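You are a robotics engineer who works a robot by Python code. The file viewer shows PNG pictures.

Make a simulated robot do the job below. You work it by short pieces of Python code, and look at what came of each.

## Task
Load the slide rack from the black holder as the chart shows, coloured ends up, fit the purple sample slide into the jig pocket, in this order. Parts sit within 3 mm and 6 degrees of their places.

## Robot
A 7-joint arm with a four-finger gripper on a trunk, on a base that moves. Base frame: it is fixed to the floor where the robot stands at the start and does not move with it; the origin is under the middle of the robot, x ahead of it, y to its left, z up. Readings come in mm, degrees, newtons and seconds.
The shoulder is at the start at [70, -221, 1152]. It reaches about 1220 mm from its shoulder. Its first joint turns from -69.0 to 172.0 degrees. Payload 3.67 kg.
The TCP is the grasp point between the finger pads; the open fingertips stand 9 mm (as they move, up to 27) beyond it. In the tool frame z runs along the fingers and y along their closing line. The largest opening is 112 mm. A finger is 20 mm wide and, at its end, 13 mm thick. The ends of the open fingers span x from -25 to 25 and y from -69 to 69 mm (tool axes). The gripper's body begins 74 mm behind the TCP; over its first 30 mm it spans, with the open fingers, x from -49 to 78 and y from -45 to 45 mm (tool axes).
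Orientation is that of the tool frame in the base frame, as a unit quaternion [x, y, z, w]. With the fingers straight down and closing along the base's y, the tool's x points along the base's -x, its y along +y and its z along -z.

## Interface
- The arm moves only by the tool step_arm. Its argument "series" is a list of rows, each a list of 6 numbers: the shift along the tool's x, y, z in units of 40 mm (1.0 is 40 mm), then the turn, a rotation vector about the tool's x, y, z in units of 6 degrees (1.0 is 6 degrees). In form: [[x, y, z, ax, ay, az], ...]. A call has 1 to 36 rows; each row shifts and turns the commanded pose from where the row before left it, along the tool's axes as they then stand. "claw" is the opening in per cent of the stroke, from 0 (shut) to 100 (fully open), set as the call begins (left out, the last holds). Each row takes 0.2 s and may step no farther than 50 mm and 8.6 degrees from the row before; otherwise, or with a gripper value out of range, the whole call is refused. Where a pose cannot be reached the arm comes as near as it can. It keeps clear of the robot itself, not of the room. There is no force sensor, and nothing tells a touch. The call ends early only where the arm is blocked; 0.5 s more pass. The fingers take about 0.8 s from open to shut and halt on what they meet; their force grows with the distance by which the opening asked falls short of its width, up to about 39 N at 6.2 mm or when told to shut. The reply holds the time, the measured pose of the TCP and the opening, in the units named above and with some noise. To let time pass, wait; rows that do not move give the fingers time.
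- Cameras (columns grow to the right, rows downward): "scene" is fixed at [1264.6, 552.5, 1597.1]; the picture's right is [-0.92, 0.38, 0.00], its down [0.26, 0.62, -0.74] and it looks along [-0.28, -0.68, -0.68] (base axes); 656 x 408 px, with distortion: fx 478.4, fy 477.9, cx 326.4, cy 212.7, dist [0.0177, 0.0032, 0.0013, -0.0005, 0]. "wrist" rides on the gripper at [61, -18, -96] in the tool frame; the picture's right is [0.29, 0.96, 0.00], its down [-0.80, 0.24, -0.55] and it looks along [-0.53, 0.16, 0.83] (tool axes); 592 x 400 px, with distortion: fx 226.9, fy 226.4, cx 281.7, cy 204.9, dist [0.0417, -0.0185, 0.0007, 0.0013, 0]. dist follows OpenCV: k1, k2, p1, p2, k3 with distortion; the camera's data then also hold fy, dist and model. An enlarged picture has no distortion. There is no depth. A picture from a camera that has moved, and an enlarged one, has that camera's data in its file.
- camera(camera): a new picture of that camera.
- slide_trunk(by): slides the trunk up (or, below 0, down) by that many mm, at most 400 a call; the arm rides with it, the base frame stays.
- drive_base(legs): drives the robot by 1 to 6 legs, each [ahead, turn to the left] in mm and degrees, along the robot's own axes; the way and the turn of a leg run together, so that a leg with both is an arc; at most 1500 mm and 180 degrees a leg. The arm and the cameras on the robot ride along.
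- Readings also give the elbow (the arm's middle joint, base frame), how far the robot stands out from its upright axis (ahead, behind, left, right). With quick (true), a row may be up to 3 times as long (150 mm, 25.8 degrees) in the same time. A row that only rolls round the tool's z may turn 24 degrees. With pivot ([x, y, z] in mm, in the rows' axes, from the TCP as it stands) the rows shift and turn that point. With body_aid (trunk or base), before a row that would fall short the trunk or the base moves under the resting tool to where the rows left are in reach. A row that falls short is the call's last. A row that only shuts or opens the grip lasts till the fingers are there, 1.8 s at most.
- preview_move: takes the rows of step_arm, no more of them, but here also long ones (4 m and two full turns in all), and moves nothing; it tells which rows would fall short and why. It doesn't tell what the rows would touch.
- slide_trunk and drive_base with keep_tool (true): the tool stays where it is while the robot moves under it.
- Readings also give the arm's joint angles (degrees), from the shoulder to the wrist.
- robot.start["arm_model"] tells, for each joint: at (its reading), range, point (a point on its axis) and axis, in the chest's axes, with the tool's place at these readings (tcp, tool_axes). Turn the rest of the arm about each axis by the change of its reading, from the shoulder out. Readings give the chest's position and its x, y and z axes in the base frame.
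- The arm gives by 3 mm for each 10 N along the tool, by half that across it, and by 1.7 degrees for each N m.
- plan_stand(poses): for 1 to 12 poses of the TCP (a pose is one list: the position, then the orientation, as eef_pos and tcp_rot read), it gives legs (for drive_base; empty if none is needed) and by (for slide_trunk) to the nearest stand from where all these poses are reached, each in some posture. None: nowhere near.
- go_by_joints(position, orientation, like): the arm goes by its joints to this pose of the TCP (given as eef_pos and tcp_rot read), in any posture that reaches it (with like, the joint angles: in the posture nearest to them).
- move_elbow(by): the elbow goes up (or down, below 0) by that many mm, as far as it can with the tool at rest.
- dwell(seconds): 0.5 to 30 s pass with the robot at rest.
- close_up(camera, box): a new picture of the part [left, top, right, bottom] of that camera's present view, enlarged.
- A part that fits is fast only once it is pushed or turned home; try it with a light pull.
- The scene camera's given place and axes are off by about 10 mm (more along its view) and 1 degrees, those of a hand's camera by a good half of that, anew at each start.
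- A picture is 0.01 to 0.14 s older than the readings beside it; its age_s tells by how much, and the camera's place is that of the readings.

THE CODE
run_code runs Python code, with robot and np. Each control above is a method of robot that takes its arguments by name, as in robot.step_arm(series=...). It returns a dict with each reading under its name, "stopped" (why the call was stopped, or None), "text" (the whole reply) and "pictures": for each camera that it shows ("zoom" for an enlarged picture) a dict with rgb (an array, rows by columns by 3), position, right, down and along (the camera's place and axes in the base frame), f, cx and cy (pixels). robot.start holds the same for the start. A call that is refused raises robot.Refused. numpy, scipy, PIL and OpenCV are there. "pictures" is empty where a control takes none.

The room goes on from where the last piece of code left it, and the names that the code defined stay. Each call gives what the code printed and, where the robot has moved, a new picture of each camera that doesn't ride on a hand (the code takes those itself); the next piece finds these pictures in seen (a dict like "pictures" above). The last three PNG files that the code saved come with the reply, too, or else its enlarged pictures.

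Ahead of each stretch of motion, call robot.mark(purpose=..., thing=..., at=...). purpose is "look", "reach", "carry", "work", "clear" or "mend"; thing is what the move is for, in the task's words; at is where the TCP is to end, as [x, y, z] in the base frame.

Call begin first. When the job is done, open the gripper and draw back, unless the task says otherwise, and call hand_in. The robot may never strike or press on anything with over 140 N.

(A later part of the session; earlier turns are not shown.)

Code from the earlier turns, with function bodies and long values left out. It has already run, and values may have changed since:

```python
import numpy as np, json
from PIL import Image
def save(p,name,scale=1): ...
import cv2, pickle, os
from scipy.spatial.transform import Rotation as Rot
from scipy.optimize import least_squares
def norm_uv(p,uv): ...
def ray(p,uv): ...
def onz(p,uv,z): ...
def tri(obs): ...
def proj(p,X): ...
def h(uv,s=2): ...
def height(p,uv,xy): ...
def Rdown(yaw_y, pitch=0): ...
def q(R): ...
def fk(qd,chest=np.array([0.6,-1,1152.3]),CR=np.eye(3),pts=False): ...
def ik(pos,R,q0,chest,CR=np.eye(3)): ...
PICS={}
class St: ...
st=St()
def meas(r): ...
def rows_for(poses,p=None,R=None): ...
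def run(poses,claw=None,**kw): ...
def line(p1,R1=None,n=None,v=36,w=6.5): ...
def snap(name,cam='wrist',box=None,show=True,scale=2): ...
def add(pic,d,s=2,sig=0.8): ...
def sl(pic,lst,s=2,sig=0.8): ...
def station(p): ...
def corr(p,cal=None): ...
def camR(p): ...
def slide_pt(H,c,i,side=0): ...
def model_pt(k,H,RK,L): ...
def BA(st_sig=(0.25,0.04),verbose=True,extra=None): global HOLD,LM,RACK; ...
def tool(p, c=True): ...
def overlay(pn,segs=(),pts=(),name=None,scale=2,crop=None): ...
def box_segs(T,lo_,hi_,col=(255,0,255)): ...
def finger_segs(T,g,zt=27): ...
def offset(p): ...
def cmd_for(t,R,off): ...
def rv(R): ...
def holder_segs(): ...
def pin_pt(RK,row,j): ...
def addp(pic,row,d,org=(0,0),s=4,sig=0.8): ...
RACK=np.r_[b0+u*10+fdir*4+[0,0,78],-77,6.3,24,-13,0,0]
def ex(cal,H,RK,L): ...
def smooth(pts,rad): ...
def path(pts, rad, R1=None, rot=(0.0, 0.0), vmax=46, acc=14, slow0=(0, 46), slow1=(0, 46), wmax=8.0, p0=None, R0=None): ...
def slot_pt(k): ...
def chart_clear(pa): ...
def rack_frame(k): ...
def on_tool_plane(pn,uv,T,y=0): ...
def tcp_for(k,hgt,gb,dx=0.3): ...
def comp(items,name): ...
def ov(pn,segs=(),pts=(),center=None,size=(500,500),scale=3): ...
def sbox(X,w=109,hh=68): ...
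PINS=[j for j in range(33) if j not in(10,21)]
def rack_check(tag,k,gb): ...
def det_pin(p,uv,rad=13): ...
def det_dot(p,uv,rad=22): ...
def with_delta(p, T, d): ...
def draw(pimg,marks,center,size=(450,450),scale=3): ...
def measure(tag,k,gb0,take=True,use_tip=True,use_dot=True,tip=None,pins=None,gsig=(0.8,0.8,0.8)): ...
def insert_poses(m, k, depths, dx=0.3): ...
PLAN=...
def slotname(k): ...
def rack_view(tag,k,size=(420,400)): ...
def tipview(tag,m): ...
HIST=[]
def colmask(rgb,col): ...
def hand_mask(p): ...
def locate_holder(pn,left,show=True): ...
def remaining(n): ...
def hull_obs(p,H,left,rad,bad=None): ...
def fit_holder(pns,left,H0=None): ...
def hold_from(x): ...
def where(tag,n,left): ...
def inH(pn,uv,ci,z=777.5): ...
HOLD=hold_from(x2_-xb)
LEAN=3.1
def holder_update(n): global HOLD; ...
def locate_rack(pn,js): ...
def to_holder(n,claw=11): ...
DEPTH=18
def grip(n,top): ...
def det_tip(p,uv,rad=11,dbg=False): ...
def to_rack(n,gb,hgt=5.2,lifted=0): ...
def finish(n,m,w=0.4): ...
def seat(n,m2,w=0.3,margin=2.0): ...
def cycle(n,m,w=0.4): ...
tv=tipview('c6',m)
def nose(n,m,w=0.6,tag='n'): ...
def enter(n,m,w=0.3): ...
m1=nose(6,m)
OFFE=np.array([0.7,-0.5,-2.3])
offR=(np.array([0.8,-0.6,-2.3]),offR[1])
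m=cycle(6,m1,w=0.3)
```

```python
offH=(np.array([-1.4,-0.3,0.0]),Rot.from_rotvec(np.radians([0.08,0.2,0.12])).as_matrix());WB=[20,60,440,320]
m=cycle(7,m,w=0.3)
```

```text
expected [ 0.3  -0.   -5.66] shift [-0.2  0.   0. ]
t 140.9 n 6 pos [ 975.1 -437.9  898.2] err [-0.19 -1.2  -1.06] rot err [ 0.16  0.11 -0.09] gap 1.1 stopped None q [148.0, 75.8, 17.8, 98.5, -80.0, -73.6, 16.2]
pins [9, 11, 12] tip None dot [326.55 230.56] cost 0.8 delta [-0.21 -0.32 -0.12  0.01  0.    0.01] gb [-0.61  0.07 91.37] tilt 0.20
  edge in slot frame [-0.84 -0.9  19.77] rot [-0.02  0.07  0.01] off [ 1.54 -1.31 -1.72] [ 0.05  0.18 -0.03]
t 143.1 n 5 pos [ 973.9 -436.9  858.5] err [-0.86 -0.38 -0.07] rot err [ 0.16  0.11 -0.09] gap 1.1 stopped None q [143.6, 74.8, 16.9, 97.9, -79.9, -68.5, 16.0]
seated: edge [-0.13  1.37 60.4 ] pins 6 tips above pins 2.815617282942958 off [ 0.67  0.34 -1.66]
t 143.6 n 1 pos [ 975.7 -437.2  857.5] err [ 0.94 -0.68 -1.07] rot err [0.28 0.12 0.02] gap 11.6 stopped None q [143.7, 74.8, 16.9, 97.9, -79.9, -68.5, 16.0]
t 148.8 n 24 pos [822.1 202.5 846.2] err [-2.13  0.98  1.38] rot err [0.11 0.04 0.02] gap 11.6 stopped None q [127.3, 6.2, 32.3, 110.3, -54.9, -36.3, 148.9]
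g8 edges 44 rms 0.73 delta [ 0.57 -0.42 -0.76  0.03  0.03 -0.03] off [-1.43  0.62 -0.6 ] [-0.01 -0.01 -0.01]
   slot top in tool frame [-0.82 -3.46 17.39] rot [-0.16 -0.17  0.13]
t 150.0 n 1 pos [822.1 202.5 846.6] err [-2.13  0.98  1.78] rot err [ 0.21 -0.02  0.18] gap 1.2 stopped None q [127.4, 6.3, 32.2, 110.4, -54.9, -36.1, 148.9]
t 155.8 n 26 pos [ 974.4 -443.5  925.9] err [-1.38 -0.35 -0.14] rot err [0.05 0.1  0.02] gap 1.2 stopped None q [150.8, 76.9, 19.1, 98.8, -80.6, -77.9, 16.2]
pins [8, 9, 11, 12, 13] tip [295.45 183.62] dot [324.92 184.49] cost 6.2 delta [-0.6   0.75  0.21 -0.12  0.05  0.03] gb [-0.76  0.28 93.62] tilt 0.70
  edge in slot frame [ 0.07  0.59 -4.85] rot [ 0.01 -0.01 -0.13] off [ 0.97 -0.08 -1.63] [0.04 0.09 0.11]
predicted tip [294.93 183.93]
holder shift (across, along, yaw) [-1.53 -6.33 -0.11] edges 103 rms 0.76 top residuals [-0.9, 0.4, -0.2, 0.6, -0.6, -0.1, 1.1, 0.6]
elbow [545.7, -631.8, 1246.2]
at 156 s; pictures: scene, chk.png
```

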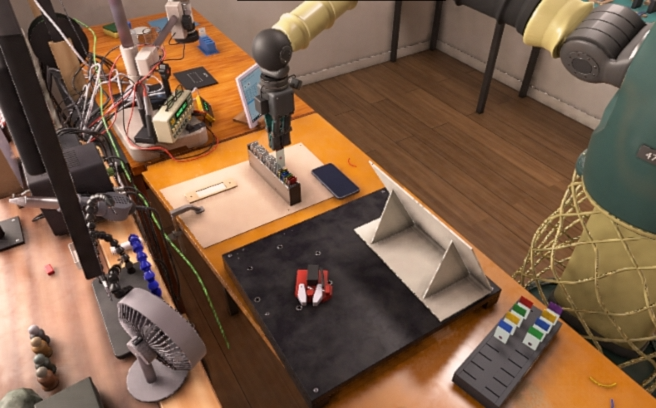

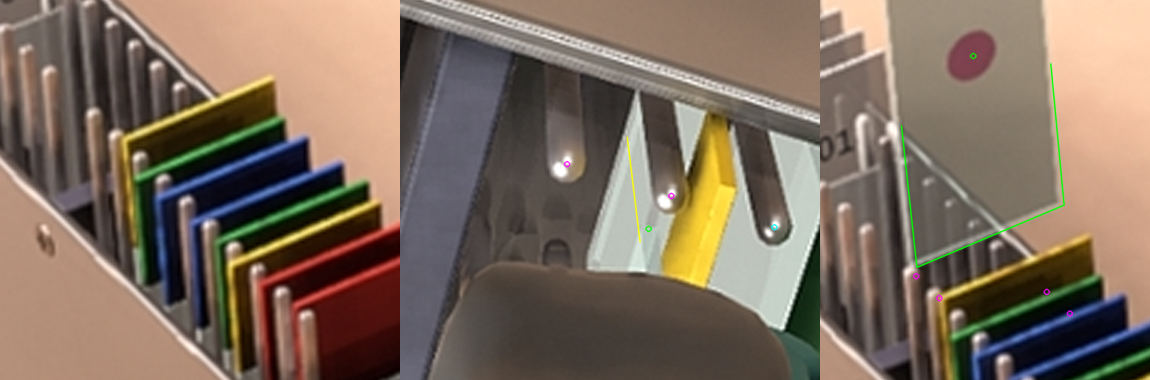

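```python
snap('q1','wrist',[255,95,353,161],show=False);snap('q2','scene',sbox(slot_pt(4)+[0,0,-5]),show=False)
a=Image.fromarray(PICS['q1']['rgb']).crop((150,120,450,320)).resize((600,400),Image.LANCZOS)
b=Image.fromarray(PICS['q2']['rgb']).crop((250,130,400,280)).resize((600,600),Image.LANCZOS)
comp([a,b],'chk.png')
```

```text
at 156 s; pictures: chk.png
```

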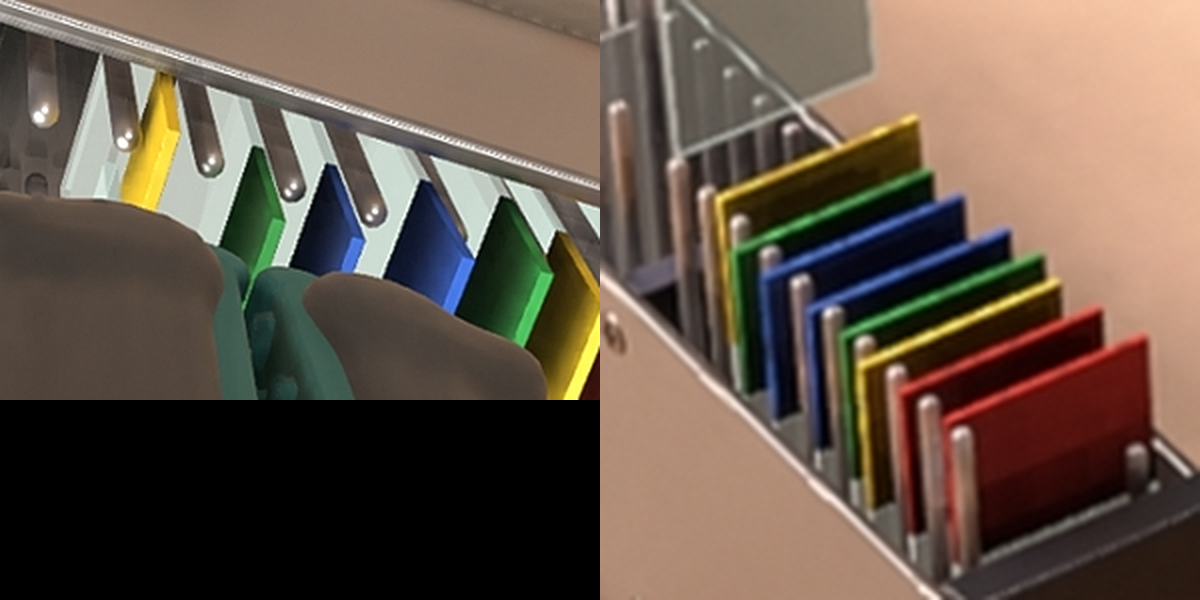

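```python
T=tool(PICS['q1'],False);dT=np.r_[T[1].T@(m['T'][0]-T[0]),rv(T[1].T@m['T'][1])];pw=with_delta(corr(PICS['q1']),T,dT)[0];ps=corr(PICS['q2'])
for k,a,b,bb in [(7,(174,130),(917,117),(718,197)),(6,(281,221),(932,171),(734,250)),(5,(357,238),(963,197),(763,276)),(4,(467,260),(1008,230),(808,311)),(3,(546,274),(1044,255),(842,336))]:
    X,e=tri([(pw,h(a)+(150,120)),(ps,h(np.array(b)-(600,0),4)+(250,130))]);S,RR=rack_frame(k);print(k,RR.T@(X-S),np.round(e,2))
```

```text
7 [14.63 -1.98 -0.78] [0.28 0.28]
6 [10.86  0.77 -0.75] [0.28 0.28]
5 [11.23 -0.04 -0.53] [0.24 0.24]
4 [11.98  1.51 -0.68] [0.27 0.27]
3 [12.72  0.93 -0.62] [0.16 0.16]
at 156 s; pictures: none, as the robot has not moved
```

```python
OFFE=np.array([0.8,-0.5,-2.1]);OFFD=np.array([0.75,-0.45,-2.4]);offR=(np.array([0.8,-0.6,-2.0]),offR[1]);WB=[90,70,510,320]
m=cycle(8,m,w=0.3)
```

```text
expected [ 0.25  0.33 -4.52] shift [-0.15 -0.33  0.  ]
t 157.6 n 6 pos [ 975.6 -443.8  900.4] err [-0.4  -0.37 -1.12] rot err [0.16 0.11 0.02] gap 1.2 stopped None q [148.7, 76.7, 18.4, 98.3, -80.7, -75.1, 15.7]
pins [11, 12, 13] tip None dot [327.85 230.74] cost 4.9 delta [ 0.78  0.19  0.88 -0.04  0.07  0.04] gb [-1.23  0.22 93.65] tilt 0.47
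  edge in slot frame [-0.22 -0.34 19.77] rot [-0.01 -0.04 -0.05] off [ 0.72 -0.72 -1.69] [0.07 0.06 0.03]
t 159.7 n 5 pos [ 976.  -443.2  857.7] err [ 0.41  0.16 -0.58] rot err [0.16 0.11 0.02] gap 1.2 stopped None q [142.6, 76.2, 19.5, 97.7, -81.4, -70.2, 15.9]
seated: edge [-0.96  1.02 62.45] pins 5 tips above pins 3.0472529251869447 off [ 1.39  0.97 -1.14]
t 160.5 n 1 pos [ 975.8 -444.7  857.2] err [ 0.21 -1.34 -1.08] rot err [0.16 0.11 0.02] gap 11.8 stopped None q [142.3, 76.3, 19.5, 97.3, -81.1, -70.0, 15.4]
t 166.6 n 26 pos [726.7 162.8 844.5] err [-1.4   0.57 -0.32] rot err [-0.01  0.26  0.12] gap 11.8 stopped None q [136.5, -2.5, 25.7, 124.3, -48.4, -21.3, 150.7]
g9 edges 44 rms 0.94 delta [ 0.78 -0.37 -1.18  0.01  0.01  0.22] off [-0.92 -0.6   0.95] [ 0.04  0.13 -0.06]
   slot top in tool frame [ 0.47 -3.45 18.95] rot [-0.05 -0.06  0.18]
t 167.4 n 1 pos [727.  162.5 844.2] err [-1.1   0.27 -0.62] rot err [-0.01  0.26  0.12] gap 0.9 stopped None q [136.5, -2.5, 25.7, 124.3, -48.4, -21.2, 150.7]
t 174.2 n 28 pos [ 979.6 -459.5  927.4] err [-1.51  1.76  0.11] rot err [-0.05 -0.03 -0.09] gap 0.9 stopped None q [154.7, 74.2, 11.5, 96.3, -77.1, -74.3, 12.8]
pins [9, 11, 12, 13, 14, 15, 16] tip [297.38 176.76] dot [326.89 179.41] cost 6.7 delta [ 0.08  0.65 -0.61 -0.12  0.07  0.  ] gb [ 0.64  0.06 91.75] tilt 0.42
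  edge in slot frame [ 0.32  1.71 -8.01] rot [ 0.05 -0.07  0.18] off [ 0.43  1.23 -1.59] [ 0.02  0.02 -0.2 ]
predicted tip [297.03 176.94]
holder shift (across, along, yaw) [-1.46 -6.32 -0.04] edges 90 rms 0.81 top residuals [0.4, -0.6, 0.4, -0.6, -0.1, 0.9, -0.9]
elbow [541.6, -623.6, 1271.3]
at 174 s; pictures: scene, chk.png
```

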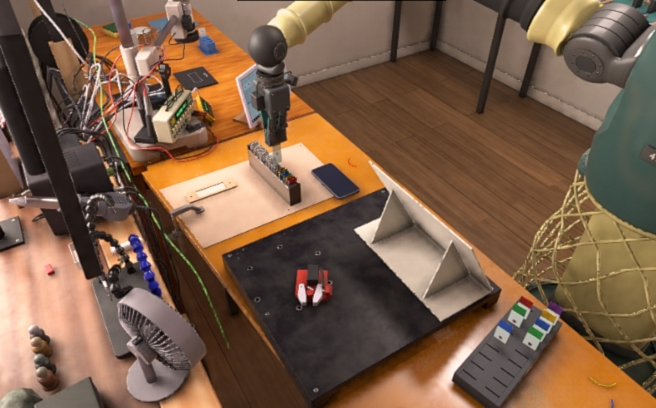

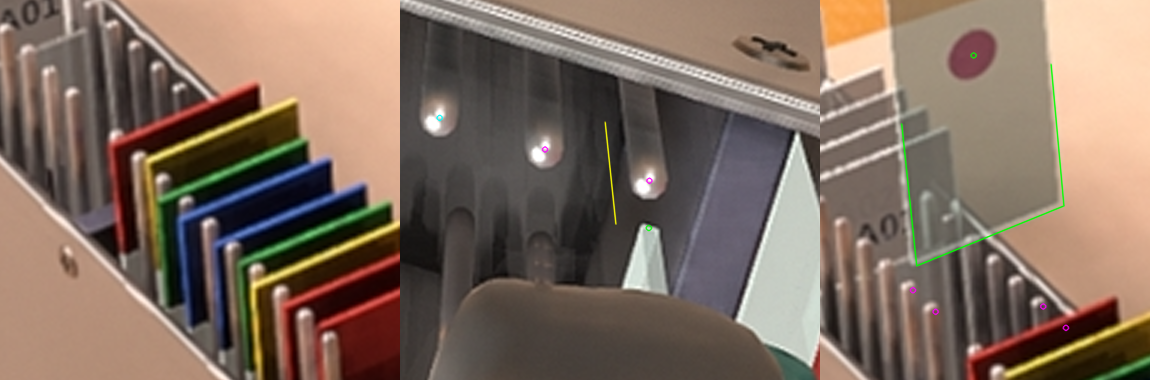

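```python
OFFE=np.array([0.8,-0.35,-1.9]);OFFD=np.array([0.85,-0.1,-2.0]);offR=(np.array([0.8,-0.4,-1.8]),offR[1]);WB=[70,70,490,320]
m=cycle(9,m,w=0.4)
```

```text
expected [ 0.31  0.73 -7.82] shift [-0.21 -0.73  0.  ]
t 176.6 n 6 pos [ 980.4 -459.   900.1] err [-1.07  2.93  0.63] rot err [-0.28 -0.05 -0.21] gap 0.9 stopped None q [151.7, 73.8, 12.0, 96.8, -77.9, -71.7, 13.9]
pins [16] tip None dot [328.42 233.19] cost 1.7 delta [-0.37  0.22 -0.24  0.01 -0.04 -0.04] gb [ 0.95  0.11 91.8 ] tilt -0.31
  edge in slot frame [-1.7   0.7  19.86] rot [ 0.35 -0.18  0.21] off [ 2.3   1.82 -1.59] [-0.26 -0.15 -0.23]
t 178.9 n 5 pos [ 979.4 -460.   856.8] err [-1.34  1.85 -1.13] rot err [ 0.18 -0.   -0.21] gap 0.9 stopped None q [146.9, 73.7, 12.3, 96.0, -78.0, -67.3, 13.3]
seated: edge [ 0.88  0.76 61.83] pins 0 tips above pins 1.814133259487312 off [ 0.64  0.62 -2.02]
t 179.7 n 1 pos [ 979.8 -461.9  858.2] err [-0.94 -0.05  0.27] rot err [ 0.18 -0.    0.13] gap 12.0 stopped None q [146.6, 73.7, 12.4, 95.5, -77.7, -67.1, 12.5]
t 186.2 n 27 pos [709.9 205.3 845.3] err [-0.94  0.41  0.48] rot err [-0.08  0.17  0.21] gap 12.0 stopped None q [136.4, -6.7, 28.8, 122.1, -44.3, -22.0, 151.4]
g10 edges 39 rms 0.98 delta [ 0.82  1.01 -0.73  0.07  0.02 -0.  ] off [-0.66  0.24 -0.53] [-0.25  0.29  0.08]
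   slot top in tool frame [-0.14 -3.92 17.48] rot [ 0.21 -0.27  0.04]
t 186.8 n 1 pos [710.8 204.6 845.8] err [-0.04 -0.29  0.98] rot err [-0.08  0.17  0.21] gap 1.3 stopped None q [136.5, -6.6, 28.9, 122.1, -44.2, -22.1, 151.3]
t 193.0 n 28 pos [ 981.1 -467.2  925.3] err [-0.8   0.64 -0.33] rot err [0.05 0.1  0.02] gap 1.3 stopped None q [155.4, 73.9, 11.0, 96.6, -77.3, -74.4, 13.1]
pins [12, 13, 14, 15, 16, 17] tip [298.43 174.53] dot [325.47 181.15] cost 9.7 delta [ 0.    1.04  0.25 -0.17  0.12  0.04] gb [ 0.67  0.2  92.81] tilt 0.82
  edge in slot frame [ 0.4   0.7  -6.34] rot [-0.06 -0.06  0.06] off [ 1.29  0.27 -0.53] [ 0.12  0.06 -0.08]
predicted tip [297.79 174.96]
holder shift (across, along, yaw) [-1.42 -6.14 -0.03] edges 78 rms 0.83 top residuals [-0.4, 0.4, -0.6, -0.1, 0.9, -0.9]
elbow [539.0, -623.5, 1276.1]
at 193 s; pictures: scene, chk.png
```

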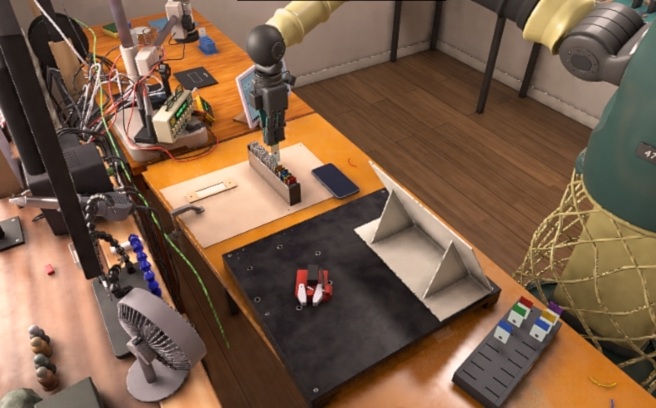

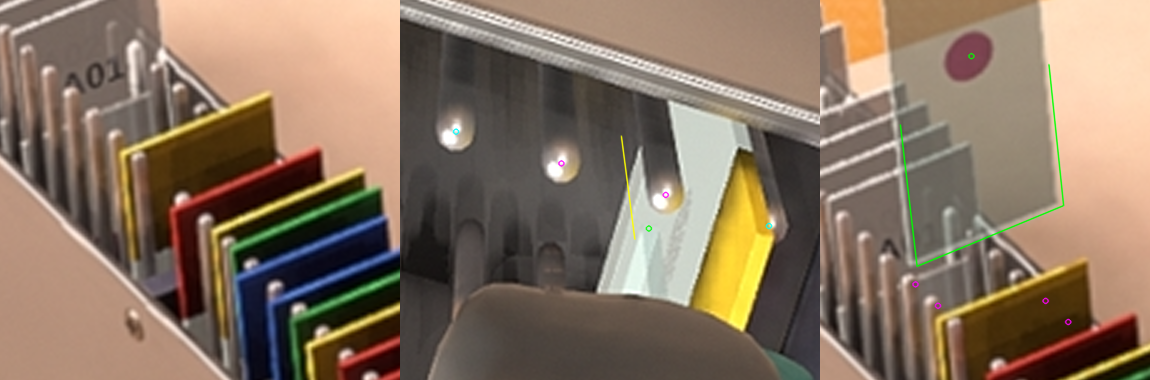

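```python
def rack_shift(tag):
    p=snap(tag,'scene',[225,135,334,203],show=False);a=PICS['s_r1']['rgb'].astype(np.float32).mean(2);b=p['rgb'].astype(np.float32).mean(2);out=[]
    for (x0,y0,x1,y1) in [(128,55,160,190),(205,165,235,260),(375,318,405,412),(435,295,470,410)]:
        W=np.eye(2,3,dtype=np.float32);W[:,2]=(8,8)
        try:
            cc,W=cv2.findTransformECC(a[y0:y1-8,x0:x1],b[y0-8:y1,x0-8:x1+8],W,cv2.MOTION_TRANSLATION,(3,200,1e-6),None,3);out.append((round(cc,3),(W[:,2]-8).round(2).tolist()))
        except Exception as e_: out.append(None)
    print(out);return p
p=rack_shift('rs1')
pts=[pin_pt(RACK,0,j) for j in PINS]
comp([ov('rs1',[],pts,pin_pt(RACK,0,24),(520,520),4),ov('rs1',[],pts,pin_pt(RACK,0,5),(520,520),4)],'chk.png')
```

```text
[(0.989, [-1.3200000524520874, -0.9800000190734863]), (0.993, [-1.8300000429153442, -1.0499999523162842]), (0.999, [-2.240000009536743, -1.2799999713897705]), (0.999, [-2.180000066757202, -1.0399999618530273])]
at 193 s; pictures: chk.png
```

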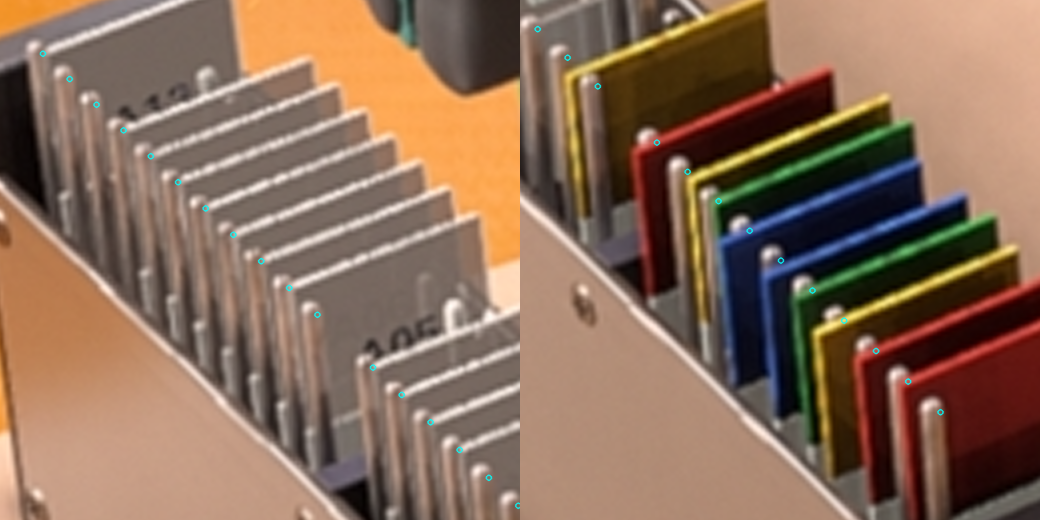

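```python
RACK0=RACK.copy()
def rack_update(tag='rs'):
    global RACK
    p=snap(tag,'scene',[225,135,334,203],show=False);a=PICS['s_r1']['rgb'].astype(np.float32).mean(2);b=p['rgb'].astype(np.float32).mean(2);pc=corr(PICS['s_r1'])
    R0=Rdown(RACK0[3]+180);obs=[]
    for (x0,y0,x1,y1),xx in [((128,90,160,190),-5.7),((205,165,235,260),-5.7),((285,240,315,345),-5.7),((375,318,405,412),-5.7),((435,295,470,410),26.8)]:
        W=np.eye(2,3,dtype=np.float32);W[:,2]=(8,8)
        try: cc,W=cv2.findTransformECC(a[y0:y1-8,x0:x1],b[y0-8:y1,x0-8:x1+8],W,cv2.MOTION_TRANSLATION,(3,200,1e-6),None,3)
        except Exception: continue
        if cc<0.96: continue
        o,d=ray(pc,((x0+x1)/2,(y0+y1)/2));X=o+d*(xx-np.dot(o-RACK0[:3],R0[:,0]))/np.dot(d,R0[:,0]);X=onz(pc,((x0+x1)/2,(y0+y1)/2),np.clip(X[2],760,810));obs.append((X,W[:,2]-8))
    c=pin_pt(RACK0,0,16)
    mv=lambda x,X: c+Rot.from_euler('z',x[2],degrees=True).as_matrix()@(X-c)+R0@[x[0],x[1],0]
    s=least_squares(lambda x: np.concatenate([proj(pc,mv(x,X))[0]-proj(pc,X)[0]-d for X,d in obs]),np.zeros(3),loss='soft_l1',f_scale=.2)
    assert len(obs)>=3
    RACK=RACK0.copy();RACK[:3]=mv(s.x,RACK0[:3]);RACK[3]+=s.x[2];print('rack shift (front, left, yaw)',s.x,'patches',len(obs),'rms',np.sqrt((s.fun**2).mean()).round(2))
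rack_update()
m=measure('c10',12,np.array([-0.14,0.15,92.7]),take=False,gsig=(1,.5,1))
for hh in HIST:
    if hh[1] in 'ced': print(hh[0],hh[1],hh[2][:2],hh[3],end=' | ' if hh[1]!='d' else '\n')
```

```text
rack shift (front, left, yaw) [-0.27 -1.19 -0.06] patches 5 rms 0.24
pins [9, 12, 13, 14, 15, 16, 17] tip [298.43 174.48] dot [325.47 181.15] cost 2.6 delta [-0.12  0.17  0.6  -0.03  0.    0.06] gb [ 0.68  0.28 93.05] tilt 0.10
  edge in slot frame [ 0.4   0.85 -5.76] rot [ 0.08 -0.17  0.01] off [ 1.6  -0.56 -0.87] [ 0.01 -0.09 -0.09]
1 c [0.99 0.24] [ 0.58 -0.23 -2.82] | 1 e [ 0.7  -0.18] [ 0.11 -0.24 -3.63] | 1 d [ 1.59 -1.98] [-0.52 -1.53 -3.76]
2 c [2.06 0.72] [-0.76  0.31 -2.02] | 2 e [-0.25 -1.71] [ 0.18 -1.24 -2.14] | 2 d [-1.33 -0.47] [ 1.01 -0.57 -2.28]
3 c [-1.27 -1.28] [ 1.61 -1.6  -2.6 ] | 3 e [-0.25  0.24] [ 0.89 -0.54 -1.47] | 3 d [ 0.38 -0.4 ] [ 0.45 -1.07 -1.89]
4 c [-0.46  0.45] [ 1.78 -0.21 -1.8 ] | 4 e [0.07 0.3 ] [ 0.68 -0.35 -2.56] | 4 d [-0.16 -0.84] [ 0.9  -1.19 -3.56]
5 c [-0.27  1.02] [ 1.22  0.68 -1.88] | 5 e [0.   1.67] [ 0.53  1.36 -1.75] | 5 d [-0.73 -0.48] [ 1.4  -0.15 -2.69]
6 c [-0.68  0.65] [ 1.18 -0.5  -2.03] | 6 e [0.09 0.12] [ 0.55 -0.54 -2.69] | 6 d [-0.21  0.01] [ 1.07 -0.51 -2.  ]
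7 c [ 0.98 -0.54] [-0.08 -1.46 -0.94] | 7 e [-0.84 -0.9 ] [ 1.54 -1.31 -1.72] | 7 d [-0.13  1.37] [ 0.67  0.34 -1.66]
8 c [0.07 0.59] [ 0.97 -0.08 -1.63] | 8 e [-0.22 -0.34] [ 0.72 -0.72 -1.69] | 8 d [-0.96  1.02] [ 1.39  0.97 -1.14]
9 c [0.32 1.71] [ 0.43  1.23 -1.59] | 9 e [-1.7  0.7] [ 2.3   1.82 -1.59] | 9 d [0.88 0.76] [ 0.64  0.62 -2.02]
at 193 s; pictures: chk.png
```

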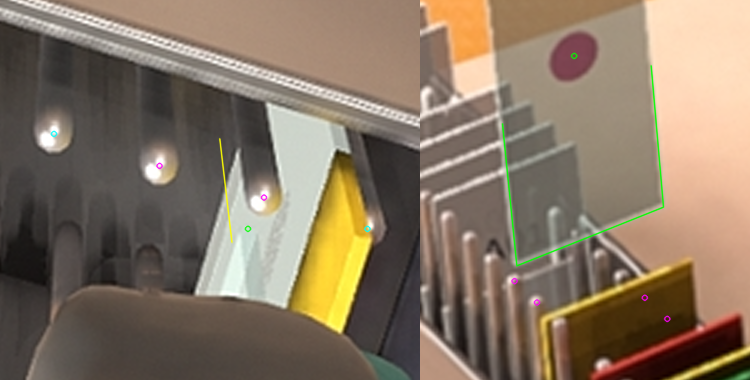

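```python
OFFE=np.array([1.2,-0.7,-1.7]);OFFD=np.array([1.2,-0.6,-1.9]);offR=(np.array([1.2,-0.7,-1.5]),offR[1])
offH=(np.array([-1.1,-0.1,0.0]),offH[1])
def finish(n,m,w=0.4):
    m2=enter(n,m,w);seat(n,m2,w)
    top,off=to_holder(n+1)
    rack_update()
    comp(['hold.png',rack_view(str(n),PLAN[n][0],(400,400))],'chk.png');os.remove('hold.png')
    return top
m=cycle(10,m,w=0.4)
```

```text
expected [ 0.65  0.82 -5.26] shift [-0.55 -0.82  0.  ]
t 195.3 n 6 pos [ 981.5 -467.5  899.3] err [-1.11  1.02 -1.07] rot err [ 0.05  0.1  -0.09] gap 1.3 stopped None q [152.6, 74.2, 11.2, 95.8, -77.5, -72.0, 12.3]
pins [14, 15, 16, 17] tip None dot [329.84 232.16] cost 4.2 delta [-0.34 -0.41  0.84  0.01  0.01  0.01] gb [ 0.23  0.24 93.13] tilt 0.45
  edge in slot frame [-0.06  0.43 20.26] rot [ 0.08 -0.15  0.  ] off [ 1.   -0.25 -1.56] [ 0.01 -0.07 -0.08]
t 196.5 n 5 pos [ 981.5 -468.2  855.9] err [-0.93  0.56 -1.96] rot err [ 0.15  0.23 -0.09] gap 1.3 stopped None q [146.5, 74.0, 12.3, 95.0, -77.8, -67.2, 12.0]
seated: edge [ 0.63  0.26 63.62] pins 0 tips above pins 1.3639091791832016 off [ 0.65 -0.57 -2.4 ]
t 197.2 n 1 pos [ 981.  -468.8  856.2] err [-1.43 -0.04 -1.66] rot err [ 0.28  0.12 -0.09] gap 12.3 stopped None q [146.8, 74.0, 12.2, 95.3, -77.9, -67.2, 12.4]
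t 203.5 n 26 pos [750.4 171.3 844.8] err [-1.65 -0.66 -0.02] rot err [-0.14  0.07  0.04] gap 12.3 stopped None q [134.2, 0.1, 27.1, 120.9, -50.8, -25.3, 151.2]
g11 edges 37 rms 0.73 delta [ 0.4  -0.91 -1.65  0.03 -0.01  0.09] off [-1.32 -0.98 -1.09] [-0.23  0.18 -0.16]
   slot top in tool frame [ 0.8  -2.54 16.91] rot [ 0.1  -0.29  0.28]
rack shift (front, left, yaw) [-0.27 -1.15 -0.07] patches 5 rms 0.22
t 204.3 n 1 pos [750.3 170.9 845.4] err [-1.75 -1.06  0.58] rot err [-0.14  0.07 -0.05] gap 1.2 stopped None q [134.0, 0.5, 27.4, 120.9, -51.6, -25.7, 151.8]
t 211.1 n 28 pos [ 982.7 -472.7  924.5] err [-1.63  1.94 -0.25] rot err [0.04 0.21 0.09] gap 1.2 stopped None q [153.6, 75.7, 13.8, 95.2, -78.4, -76.0, 11.9]
pins [9, 13, 14, 15, 16] tip [298.19 173.25] dot [327.32 185.86] cost 1.3 delta [-0.67  0.17 -0.27 -0.01 -0.06  0.02] gb [ 1.    0.15 92.4 ] tilt -0.06
  edge in slot frame [-0.07  1.25 -4.56] rot [-0.   -0.   -0.02] off [ 1.48  0.64 -1.85] [0.05 0.1  0.  ]
predicted tip [298.24 173.24]
holder shift (across, along, yaw) [-1.17 -6.08  0.16] edges 64 rms 0.87 top residuals [0.1, -0.6, 0.2, 0.6, -1.3]
elbow [539.6, -626.5, 1259.2]
at 211 s; pictures: scene, chk.png
```

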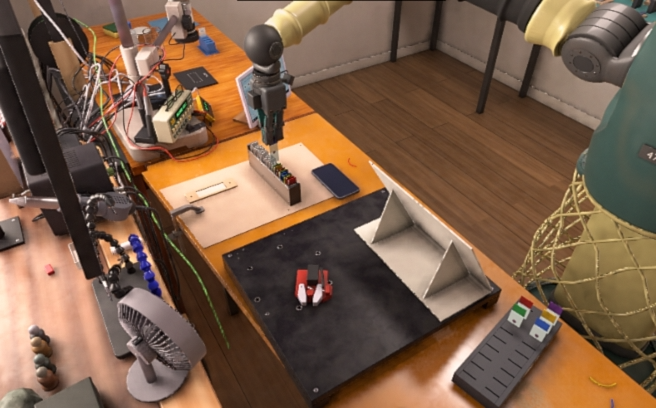

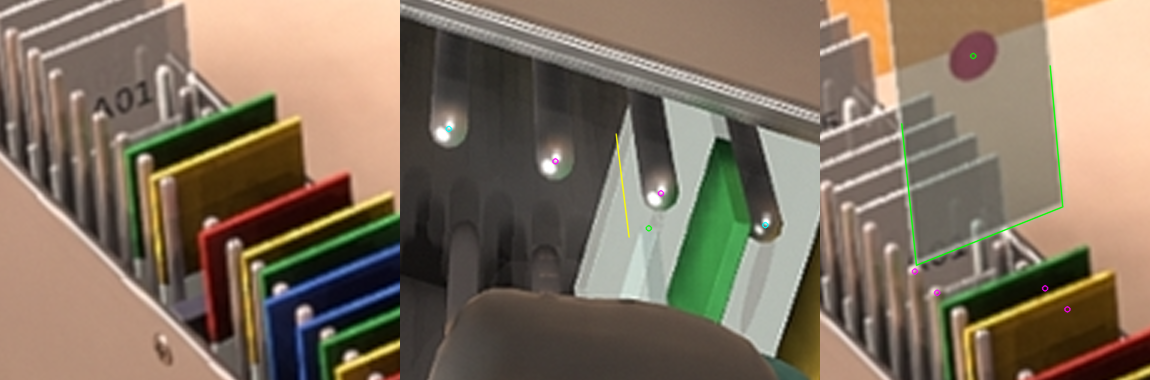

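```python
def to_holder(n,claw=11):
    k,col,(c,i)=PLAN[n];RH=Rdown(HOLD[3]);P=slide_pt(HOLD,c,i)+[0,0,DEPTH]+RH@[0,LEAN,0];t,R=cmd_for(P,RH,offH);t1=t-RH@[0,LEAN-1.0,0]
    up=st.p+[0,0,70];via=[935,225,950]
    pa=path([up,[975,-150,965],via,t1+[0,0,85],t1+[0,0,6],t],[(40,90),120,120,(90,50),2],R,rot=(40,70),slow1=(18,10))
    assert len(pa)<=36 and chart_clear(pa)>70,(len(pa),chart_clear(pa))
    tx=robot.preview_move(series=rows_for(pa))['text'];assert 'every row is in reach' in tx,tx
    robot.mark(purpose='reach',thing=f'{col} slide in the black holder',at=P.tolist())
    r=run(pa,claw=claw)
    T2,off,top=where(f'g{n}',n,remaining(n));HIST.append((n,'g',top,off[0]))
    return top,off
def to_rack(n,gb,hgt=5.2,lifted=0):
    k,col,(c,i)=PLAN[n];tg,RR=tcp_for(k,hgt,gb);t,R=cmd_for(tg,RR,offR)
    pa=path([st.p+[0,0,133-lifted],[935,225,978],[975,-150,985],t+[0,0,58],t],[(45,60),120,120,(70,42)],R,rot=(100-lifted,60),slow0=(max(0,28-lifted),13),slow1=(14,8))
    assert len(pa)<=36 and chart_clear(pa)>70,(len(pa),chart_clear(pa))
    tx=robot.preview_move(series=rows_for(pa))['text'];assert 'every row is in reach' in tx,tx
    robot.mark(purpose='carry',thing=f'{col} slide to the slide rack, {slotname(k)}',at=(slot_pt(k)+[0,0,30]).tolist())
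    run(pa)
    m=measure(f'c{n}',k,gb,gsig=(1,.5,1))
    comp(['chk.png',tipview(f'c{n}',m)],'chk.png')
    return m
OFFE=np.array([1.2,-0.45,-1.7]);WB=[170,70,470,270]
m=cycle(11,m,w=0.4)
```

```text
expected [ 0.24  0.65 -4.65] shift [-0.14 -0.65  0.  ]
t 212.7 n 6 pos [ 983.  -477.1  897.2] err [-1.61 -1.86 -2.9 ] rot err [ 0.27  0.24 -0.14] gap 1.2 stopped None q [151.3, 75.5, 13.3, 95.0, -78.5, -73.2, 11.7]
pins [9, 15, 16, 17, 18] tip None dot [329.85 232.68] cost 8.4 delta [-1.16 -0.68  0.85  0.05 -0.06 -0.  ] gb [ 0.9   0.19 92.67] tilt 0.10
  edge in slot frame [ 0.66 -1.71 22.  ] rot [-0.14 -0.05  0.02] off [ 1.02 -2.1  -3.5 ] [ 0.2   0.08 -0.04]
t 214.6 n 5 pos [ 984.1 -473.8  857.8] err [-0.57  0.55 -0.83] rot err [ 0.15  0.23 -0.14] gap 1.2 stopped None q [145.5, 74.8, 14.2, 94.3, -78.4, -68.4, 11.6]
seated: edge [ 0.58  0.14 62.33] pins 1 tips above pins 2.185043624125092 off [ 0.6  -1.07 -2.35]
t 215.2 n 1 pos [ 984.2 -473.6  858. ] err [-0.47  0.75 -0.63] rot err [ 0.27  0.24 -0.03] gap 11.9 stopped None q [145.6, 74.8, 14.2, 94.4, -78.4, -68.5, 11.7]
t 221.9 n 28 pos [677.8 141.2 843.6] err [-2.15 -1.49 -1.22] rot err [0.14 0.3  0.27] gap 11.9 stopped None q [140.0, -7.3, 24.2, 130.8, -46.3, -14.0, 151.8]
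g12 edges 44 rms 0.63 delta [ 0.08 -0.94 -1.33 -0.01  0.01 -0.07] off [-0.96 -1.83 -1.1 ] [-0.01  0.35  0.25]
   slot top in tool frame [ 1.67 -2.52 16.91] rot [ 0.17 -0.03 -0.13]
rack shift (front, left, yaw) [-0.27 -1.16 -0.07] patches 5 rms 0.21
t 222.5 n 1 pos [679.6 142.1 843.4] err [-0.35 -0.59 -1.42] rot err [0.14 0.3  0.27] gap 1.1 stopped None q [140.0, -7.1, 24.3, 130.7, -46.2, -14.2, 151.7]
t 229.7 n 30 pos [ 985.4 -478.7  925.4] err [-1.15  2.01  0.65] rot err [0.05 0.1  0.2 ] gap 1.1 stopped None q [155.2, 74.0, 10.3, 94.6, -76.5, -74.0, 10.6]
pins [14, 15, 16, 17, 18] tip [299.14 175.39] dot [327.69 180.24] cost 3.7 delta [-0.48  0.7  -0.03 -0.07 -0.05  0.05] gb [ 1.08  0.2  91.07] tilt -0.04
  edge in slot frame [ 0.01  2.15 -7.62] rot [ 0.05 -0.09 -0.12] off [ 0.3   1.35 -0.12] [0.02 0.   0.1 ]
predicted tip [299.14 175.31]
holder shift (across, along, yaw) [-1.24 -6.05  0.09] edges 52 rms 0.84 top residuals [-0.4, 0.1, 0.9, -1.1]
elbow [540.7, -623.0, 1276.0]
at 230 s; pictures: scene, chk.png
```

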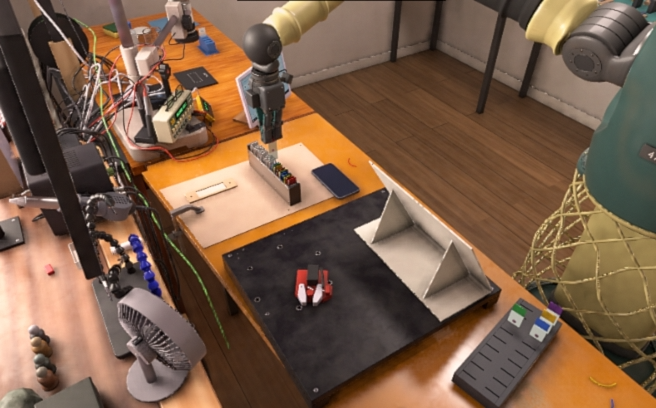

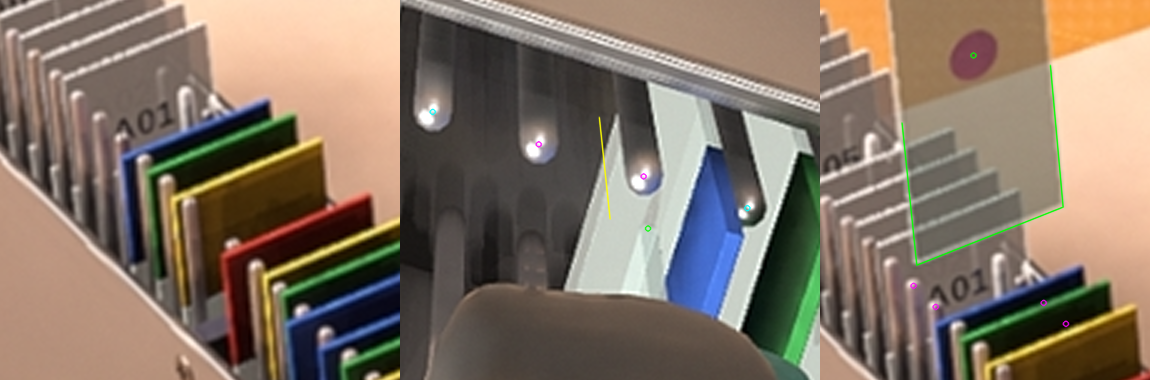

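```python
OFFE=np.array([1.1,-0.6,-1.8])
m1=nose(12,m,w=0.4)
```

```text
expected [-0.2   0.91 -6.61] shift [ 0.3  -0.91  0.  ]
t 231.4 n 3 pos [ 984.6 -481.1  914.3] err [-1.85  0.56 -0.84] rot err [0.16 0.11 0.09] gap 1.1 stopped None q [154.5, 74.2, 10.5, 94.8, -76.9, -73.5, 10.9]
pins [14, 15, 16, 17, 18, 19] tip [299.44 174.81] dot [326.84 198.42] cost 2.9 delta [ 0.63  0.24  0.63 -0.04  0.05  0.02] gb [ 1.15  0.2  91.05] tilt 0.12
  edge in slot frame [-0.02  0.19  2.95] rot [-0.14 -0.08 -0.12] off [ 1.   0.1 -1.1] [0.2  0.05 0.1 ]
at 231 s; pictures: scene, chk.png
```

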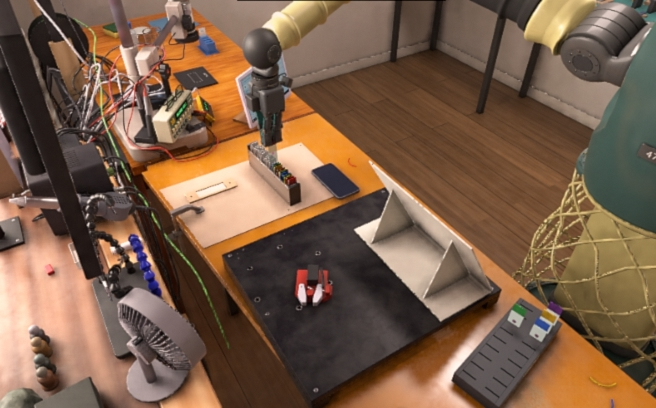

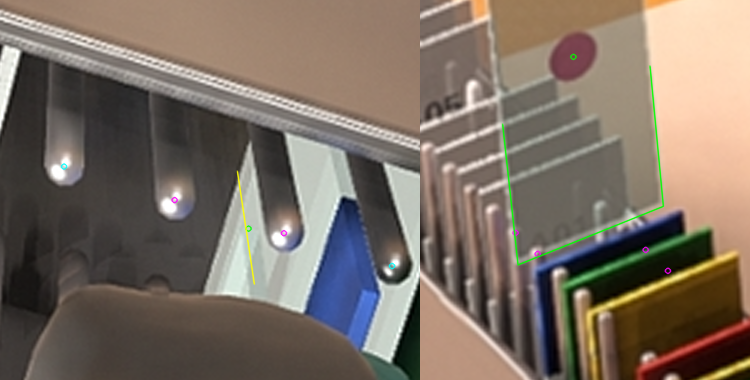

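```python
offH=(np.array([-1.0,-0.5,-0.3]),offH[1]);offR=(np.array([1.1,-0.4,-1.4]),offR[1])
m=cycle(12,m1,w=0.4)
```

```text
expected [ 0.01 -0.24  3.37] shift [0.09 0.24 0.  ]
t 233.2 n 4 pos [ 986.3 -481.4  897.6] err [-0.01  0.05 -0.92] rot err [0.28 0.12 0.09] gap 1.1 stopped None q [152.2, 74.1, 10.5, 94.1, -76.6, -71.3, 10.2]
pins [16, 17, 18, 19] tip None dot [330.87 229.78] cost 3.9 delta [ 0.77 -0.81 -0.42  0.05  0.03 -0.02] gb [ 1.42  0.2  90.88] tilt -0.27
  edge in slot frame [ 0.54 -0.72 20.44] rot [-0.14 -0.08 -0.16] off [ 1.05 -1.06 -2.13] [0.2  0.05 0.14]
t 234.6 n 5 pos [ 985.9 -482.1  856.7] err [-0.59 -1.18 -1.39] rot err [0.16 0.11 0.09] gap 1.1 stopped None q [146.9, 73.6, 11.4, 93.7, -76.9, -67.1, 10.5]
seated: edge [ 1.85 -0.72 61.17] pins 0 tips above pins 1.5625254296105369 off [-0.19 -1.75 -2.43]
t 235.1 n 1 pos [ 985.6 -482.4  856.5] err [-0.89 -1.48 -1.59] rot err [0.28 0.12 0.2 ] gap 12.3 stopped None q [147.0, 73.6, 11.4, 93.7, -76.8, -67.1, 10.4]
t 241.7 n 28 pos [660.6 184.4 846.9] err [-1.86 -1.27  1.78] rot err [0.05 0.36 0.17] gap 12.3 stopped None q [140.3, -10.5, 28.5, 128.6, -41.8, -15.7, 152.5]
too few edges 2
g13 edges 2 rms None delta [0. 0. 0. 0. 0. 0.] off [-0.99 -1.05 -0.71] [-0.16  0.35  0.1 ]
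   slot top in tool frame [ 0.56 -2.84 17.6 ] rot [ 0.23 -0.17  0.01]
rack shift (front, left, yaw) [-0.27 -1.16 -0.07] patches 5 rms 0.21
t 242.3 n 1 pos [660.8 184.4 846.7] err [-1.66 -1.27  1.58] rot err [0.05 0.36 0.17] gap 1.2 stopped None q [140.3, -10.5, 28.4, 128.6, -41.8, -15.7, 152.5]
t 249.5 n 30 pos [ 986.8 -484.2  924.4] err [-0.15  3.29 -0.94] rot err [-0.05 -0.03 -0.02] gap 1.2 stopped None q [155.2, 74.3, 10.5, 94.3, -77.0, -74.3, 10.5]
pins [15, 16, 17, 18] tip [298.96 172.18] dot [326.39 189.28] cost 2.7 delta [-0.87 -0.04  0.34  0.01 -0.06  0.02] gb [ 0.81  0.36 93.89] tilt 0.03
  edge in slot frame [-0.96  1.73 -3.32] rot [ 0.19 -0.29 -0.09] off [ 1.71  1.61 -2.18] [-0.07 -0.23  0.07]
predicted tip [298.9 172.2]
holder shift (across, along, yaw) [-1.14 -6.09  0.15] edges 39 rms 0.89 top residuals [-0.6, 0.9, -1.4]
elbow [541.8, -625.6, 1272.8]
at 249 s; pictures: scene, chk.png
```

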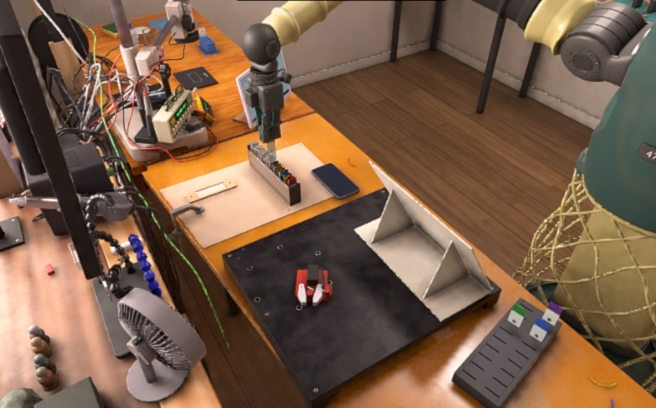

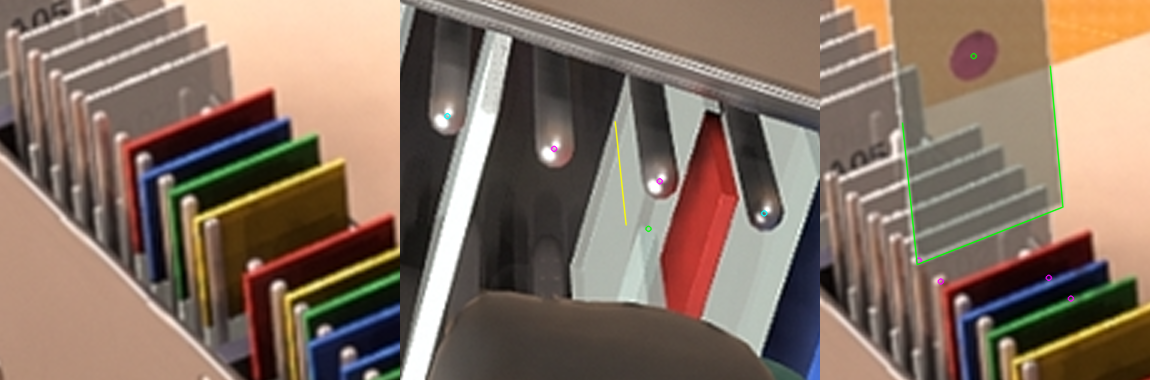

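```python
m1=nose(13,m,w=0.4)
```

```text
expected [-0.32  0.51 -3.55] shift [ 0.42 -0.51  0.  ]
t 251.1 n 3 pos [ 986.5 -488.8  917.1] err [-0.15 -0.72 -1.69] rot err [ 0.06 -0.01 -0.14] gap 1.2 stopped None q [155.3, 74.7, 10.1, 94.2, -77.2, -74.0, 10.2]
pins [15, 16, 17, 18, 19, 20] tip [298.7 172.2] dot [326.61 195.34] cost 3.1 delta [-0.33 -1.09 -0.09  0.05 -0.01  0.02] gb [ 0.82  0.31 93.77] tilt 0.14
  edge in slot frame [ 0.69 -1.53  2.44] rot [ 0.07 -0.28  0.03] off [ 1.17 -1.47 -1.51] [ 0.04 -0.19 -0.05]
at 251 s; pictures: scene, chk.png
```

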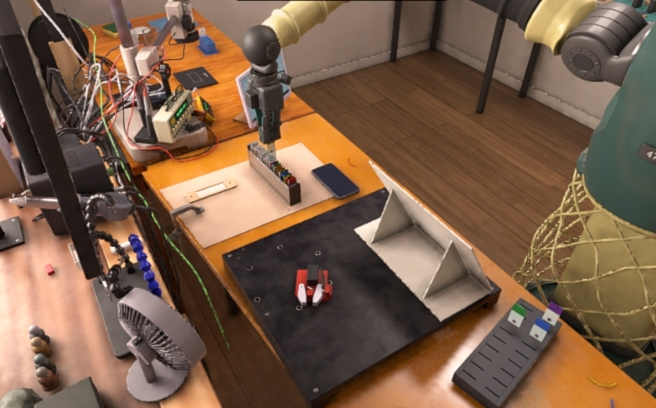

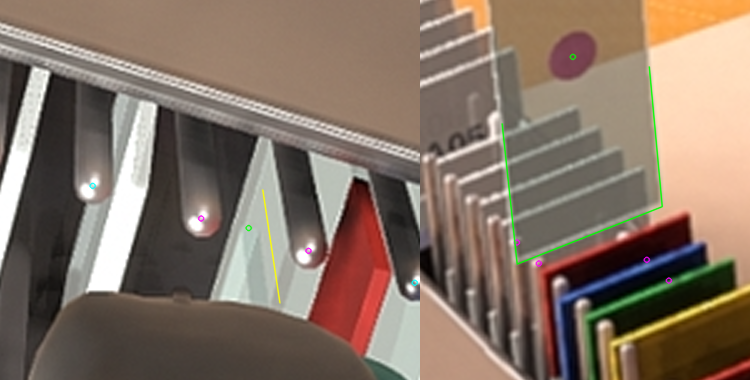

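```python
WB=[130,70,400,260];OFFE=np.array([1.1,-0.8,-1.8]);OFFD=np.array([0.9,-0.9,-2.1]);offR=(np.array([1.1,-0.5,-1.8]),offR[1])
m=cycle(13,m1,w=0.4)
```

```text
expected [ 0.64 -1.12  2.61] shift [-0.54  1.12  0.  ]
t 252.9 n 4 pos [ 986.5 -486.9  900. ] err [-0.43 -0.03 -1.4 ] rot err [ 0.06 -0.01 -0.14] gap 1.2 stopped None q [152.7, 74.3, 10.2, 93.7, -76.8, -71.6, 9.9]
pins [16, 17, 18, 19, 20] tip None dot [330.16 232.92] cost 3.8 delta [-0.96 -0.97  0.22  0.05 -0.05  0.01] gb [ 0.69  0.29 93.74] tilt 0.12
  edge in slot frame [-0.33  0.24 20.84] rot [ 0.06 -0.21 -0.  ] off [ 1.48 -0.74 -2.55] [ 0.04 -0.12 -0.02]
t 254.9 n 5 pos [ 988.5 -486.6  856.8] err [ 1.59  0.5  -1.57] rot err [ 0.06 -0.01 -0.14] gap 1.2 stopped None q [147.1, 73.7, 11.2, 93.3, -77.1, -67.0, 10.2]
seated: edge [-1.22 -0.38 62.98] pins 1 tips above pins 2.6131269418707235 off [ 2.53 -0.87 -1.67]
t 255.6 n 1 pos [ 988.  -486.2  856.4] err [ 1.09  0.9  -1.97] rot err [ 0.06 -0.01 -0.14] gap 11.9 stopped None q [146.9, 73.8, 11.3, 93.1, -76.9, -66.9, 9.9]
t 262.2 n 28 pos [686.6 194.  845.7] err [ 0.16 -1.52  0.58] rot err [-0.08  0.17  0.02] gap 11.9 stopped None q [138.6, -8.7, 28.3, 125.5, -42.6, -18.6, 151.6]
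g14 edges 18 rms 1.04 delta [ 1.13  0.53 -0.76  0.    0.01 -0.05] off [-0.41 -2.04 -0.57] [-0.07  0.26 -0.1 ]
   slot top in tool frame [ 1.67 -3.03 17.73] rot [ 0.11 -0.11  0.21]
rack shift (front, left, yaw) [-0.27 -1.21 -0.06] patches 5 rms 0.22
t 262.8 n 1 pos [684.8 194.7 845.3] err [-1.64 -0.82  0.18] rot err [-0.08  0.17  0.02] gap 1.3 stopped None q [138.6, -8.8, 28.3, 125.5, -42.6, -18.5, 151.6]
t 270.4 n 32 pos [1008.2 -574.   924.7] err [ 0.97  0.43 -1.18] rot err [-0.04 -0.14 -0.03] gap 1.3 stopped None q [156.2, 75.4, 9.4, 85.5, -76.4, -76.2, 1.4]
pins [28, 29, 30, 31, 32] tip [298.39 171.83] dot [320.77 186.43] cost 3.9 delta [-0.07 -0.84  0.71  0.09 -0.03 -0.03] gb [ 0.77  0.33 94.28] tilt -0.14
  edge in slot frame [-2.28 -0.73 -4.09] rot [ 0.27 -0.29 -0.1 ] off [ 2.38 -0.7  -1.56] [-0.15 -0.24  0.08]
predicted tip [298.5  171.68]
holder shift (across, along, yaw) [-1.5  -5.75 -0.15] edges 26 rms 0.9 top residuals [0.1, -0.1]
elbow [538.4, -630.1, 1261.6]
at 270 s; pictures: scene, chk.png
```

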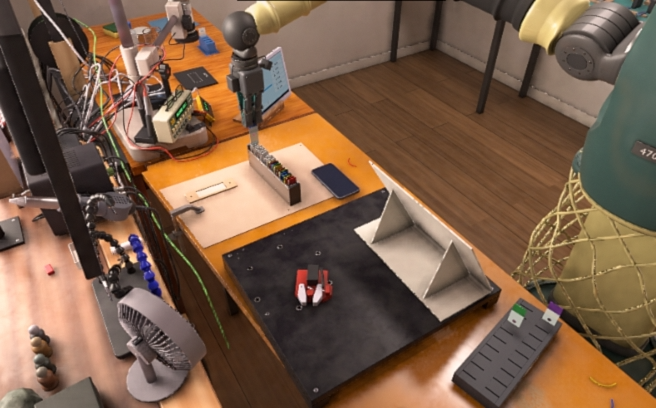

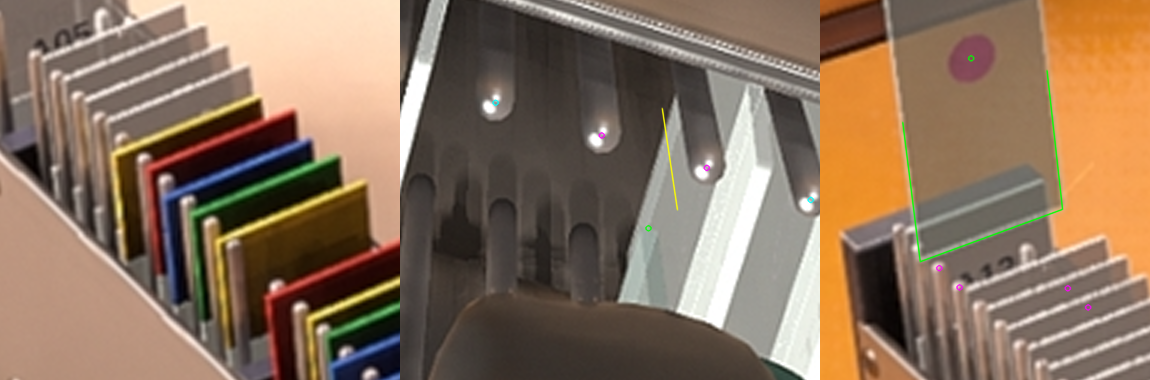

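```python
OFFE=np.array([1.4,-0.8,-1.8]);OFFD=np.array([1.3,-0.9,-2.1])
m1=nose(14,m,w=0.5)
```

```text
expected [-1.79 -0.67 -3.97] shift [1.89 0.67 0.  ]
t 271.3 n 3 pos [1006.  -573.7  917.8] err [ 0.76  0.48 -1.11] rot err [-0.04 -0.14 -0.14] gap 1.3 stopped None q [155.5, 75.7, 9.3, 85.2, -76.2, -75.4, 0.9]
pins [28, 29, 30, 31] tip [297.3  171.68] dot [326.92 197.61] cost 6.3 delta [ 0.25 -0.32 -1.51  0.03 -0.04 -0.01] gb [ 0.85  0.16 93.88] tilt -0.48
  edge in slot frame [-0.39 -0.44  2.71] rot [ 0.19 -0.28  0.03] off [ 2.56 -1.01 -1.79] [-0.07 -0.21 -0.05]
at 271 s; pictures: scene, chk.png
```

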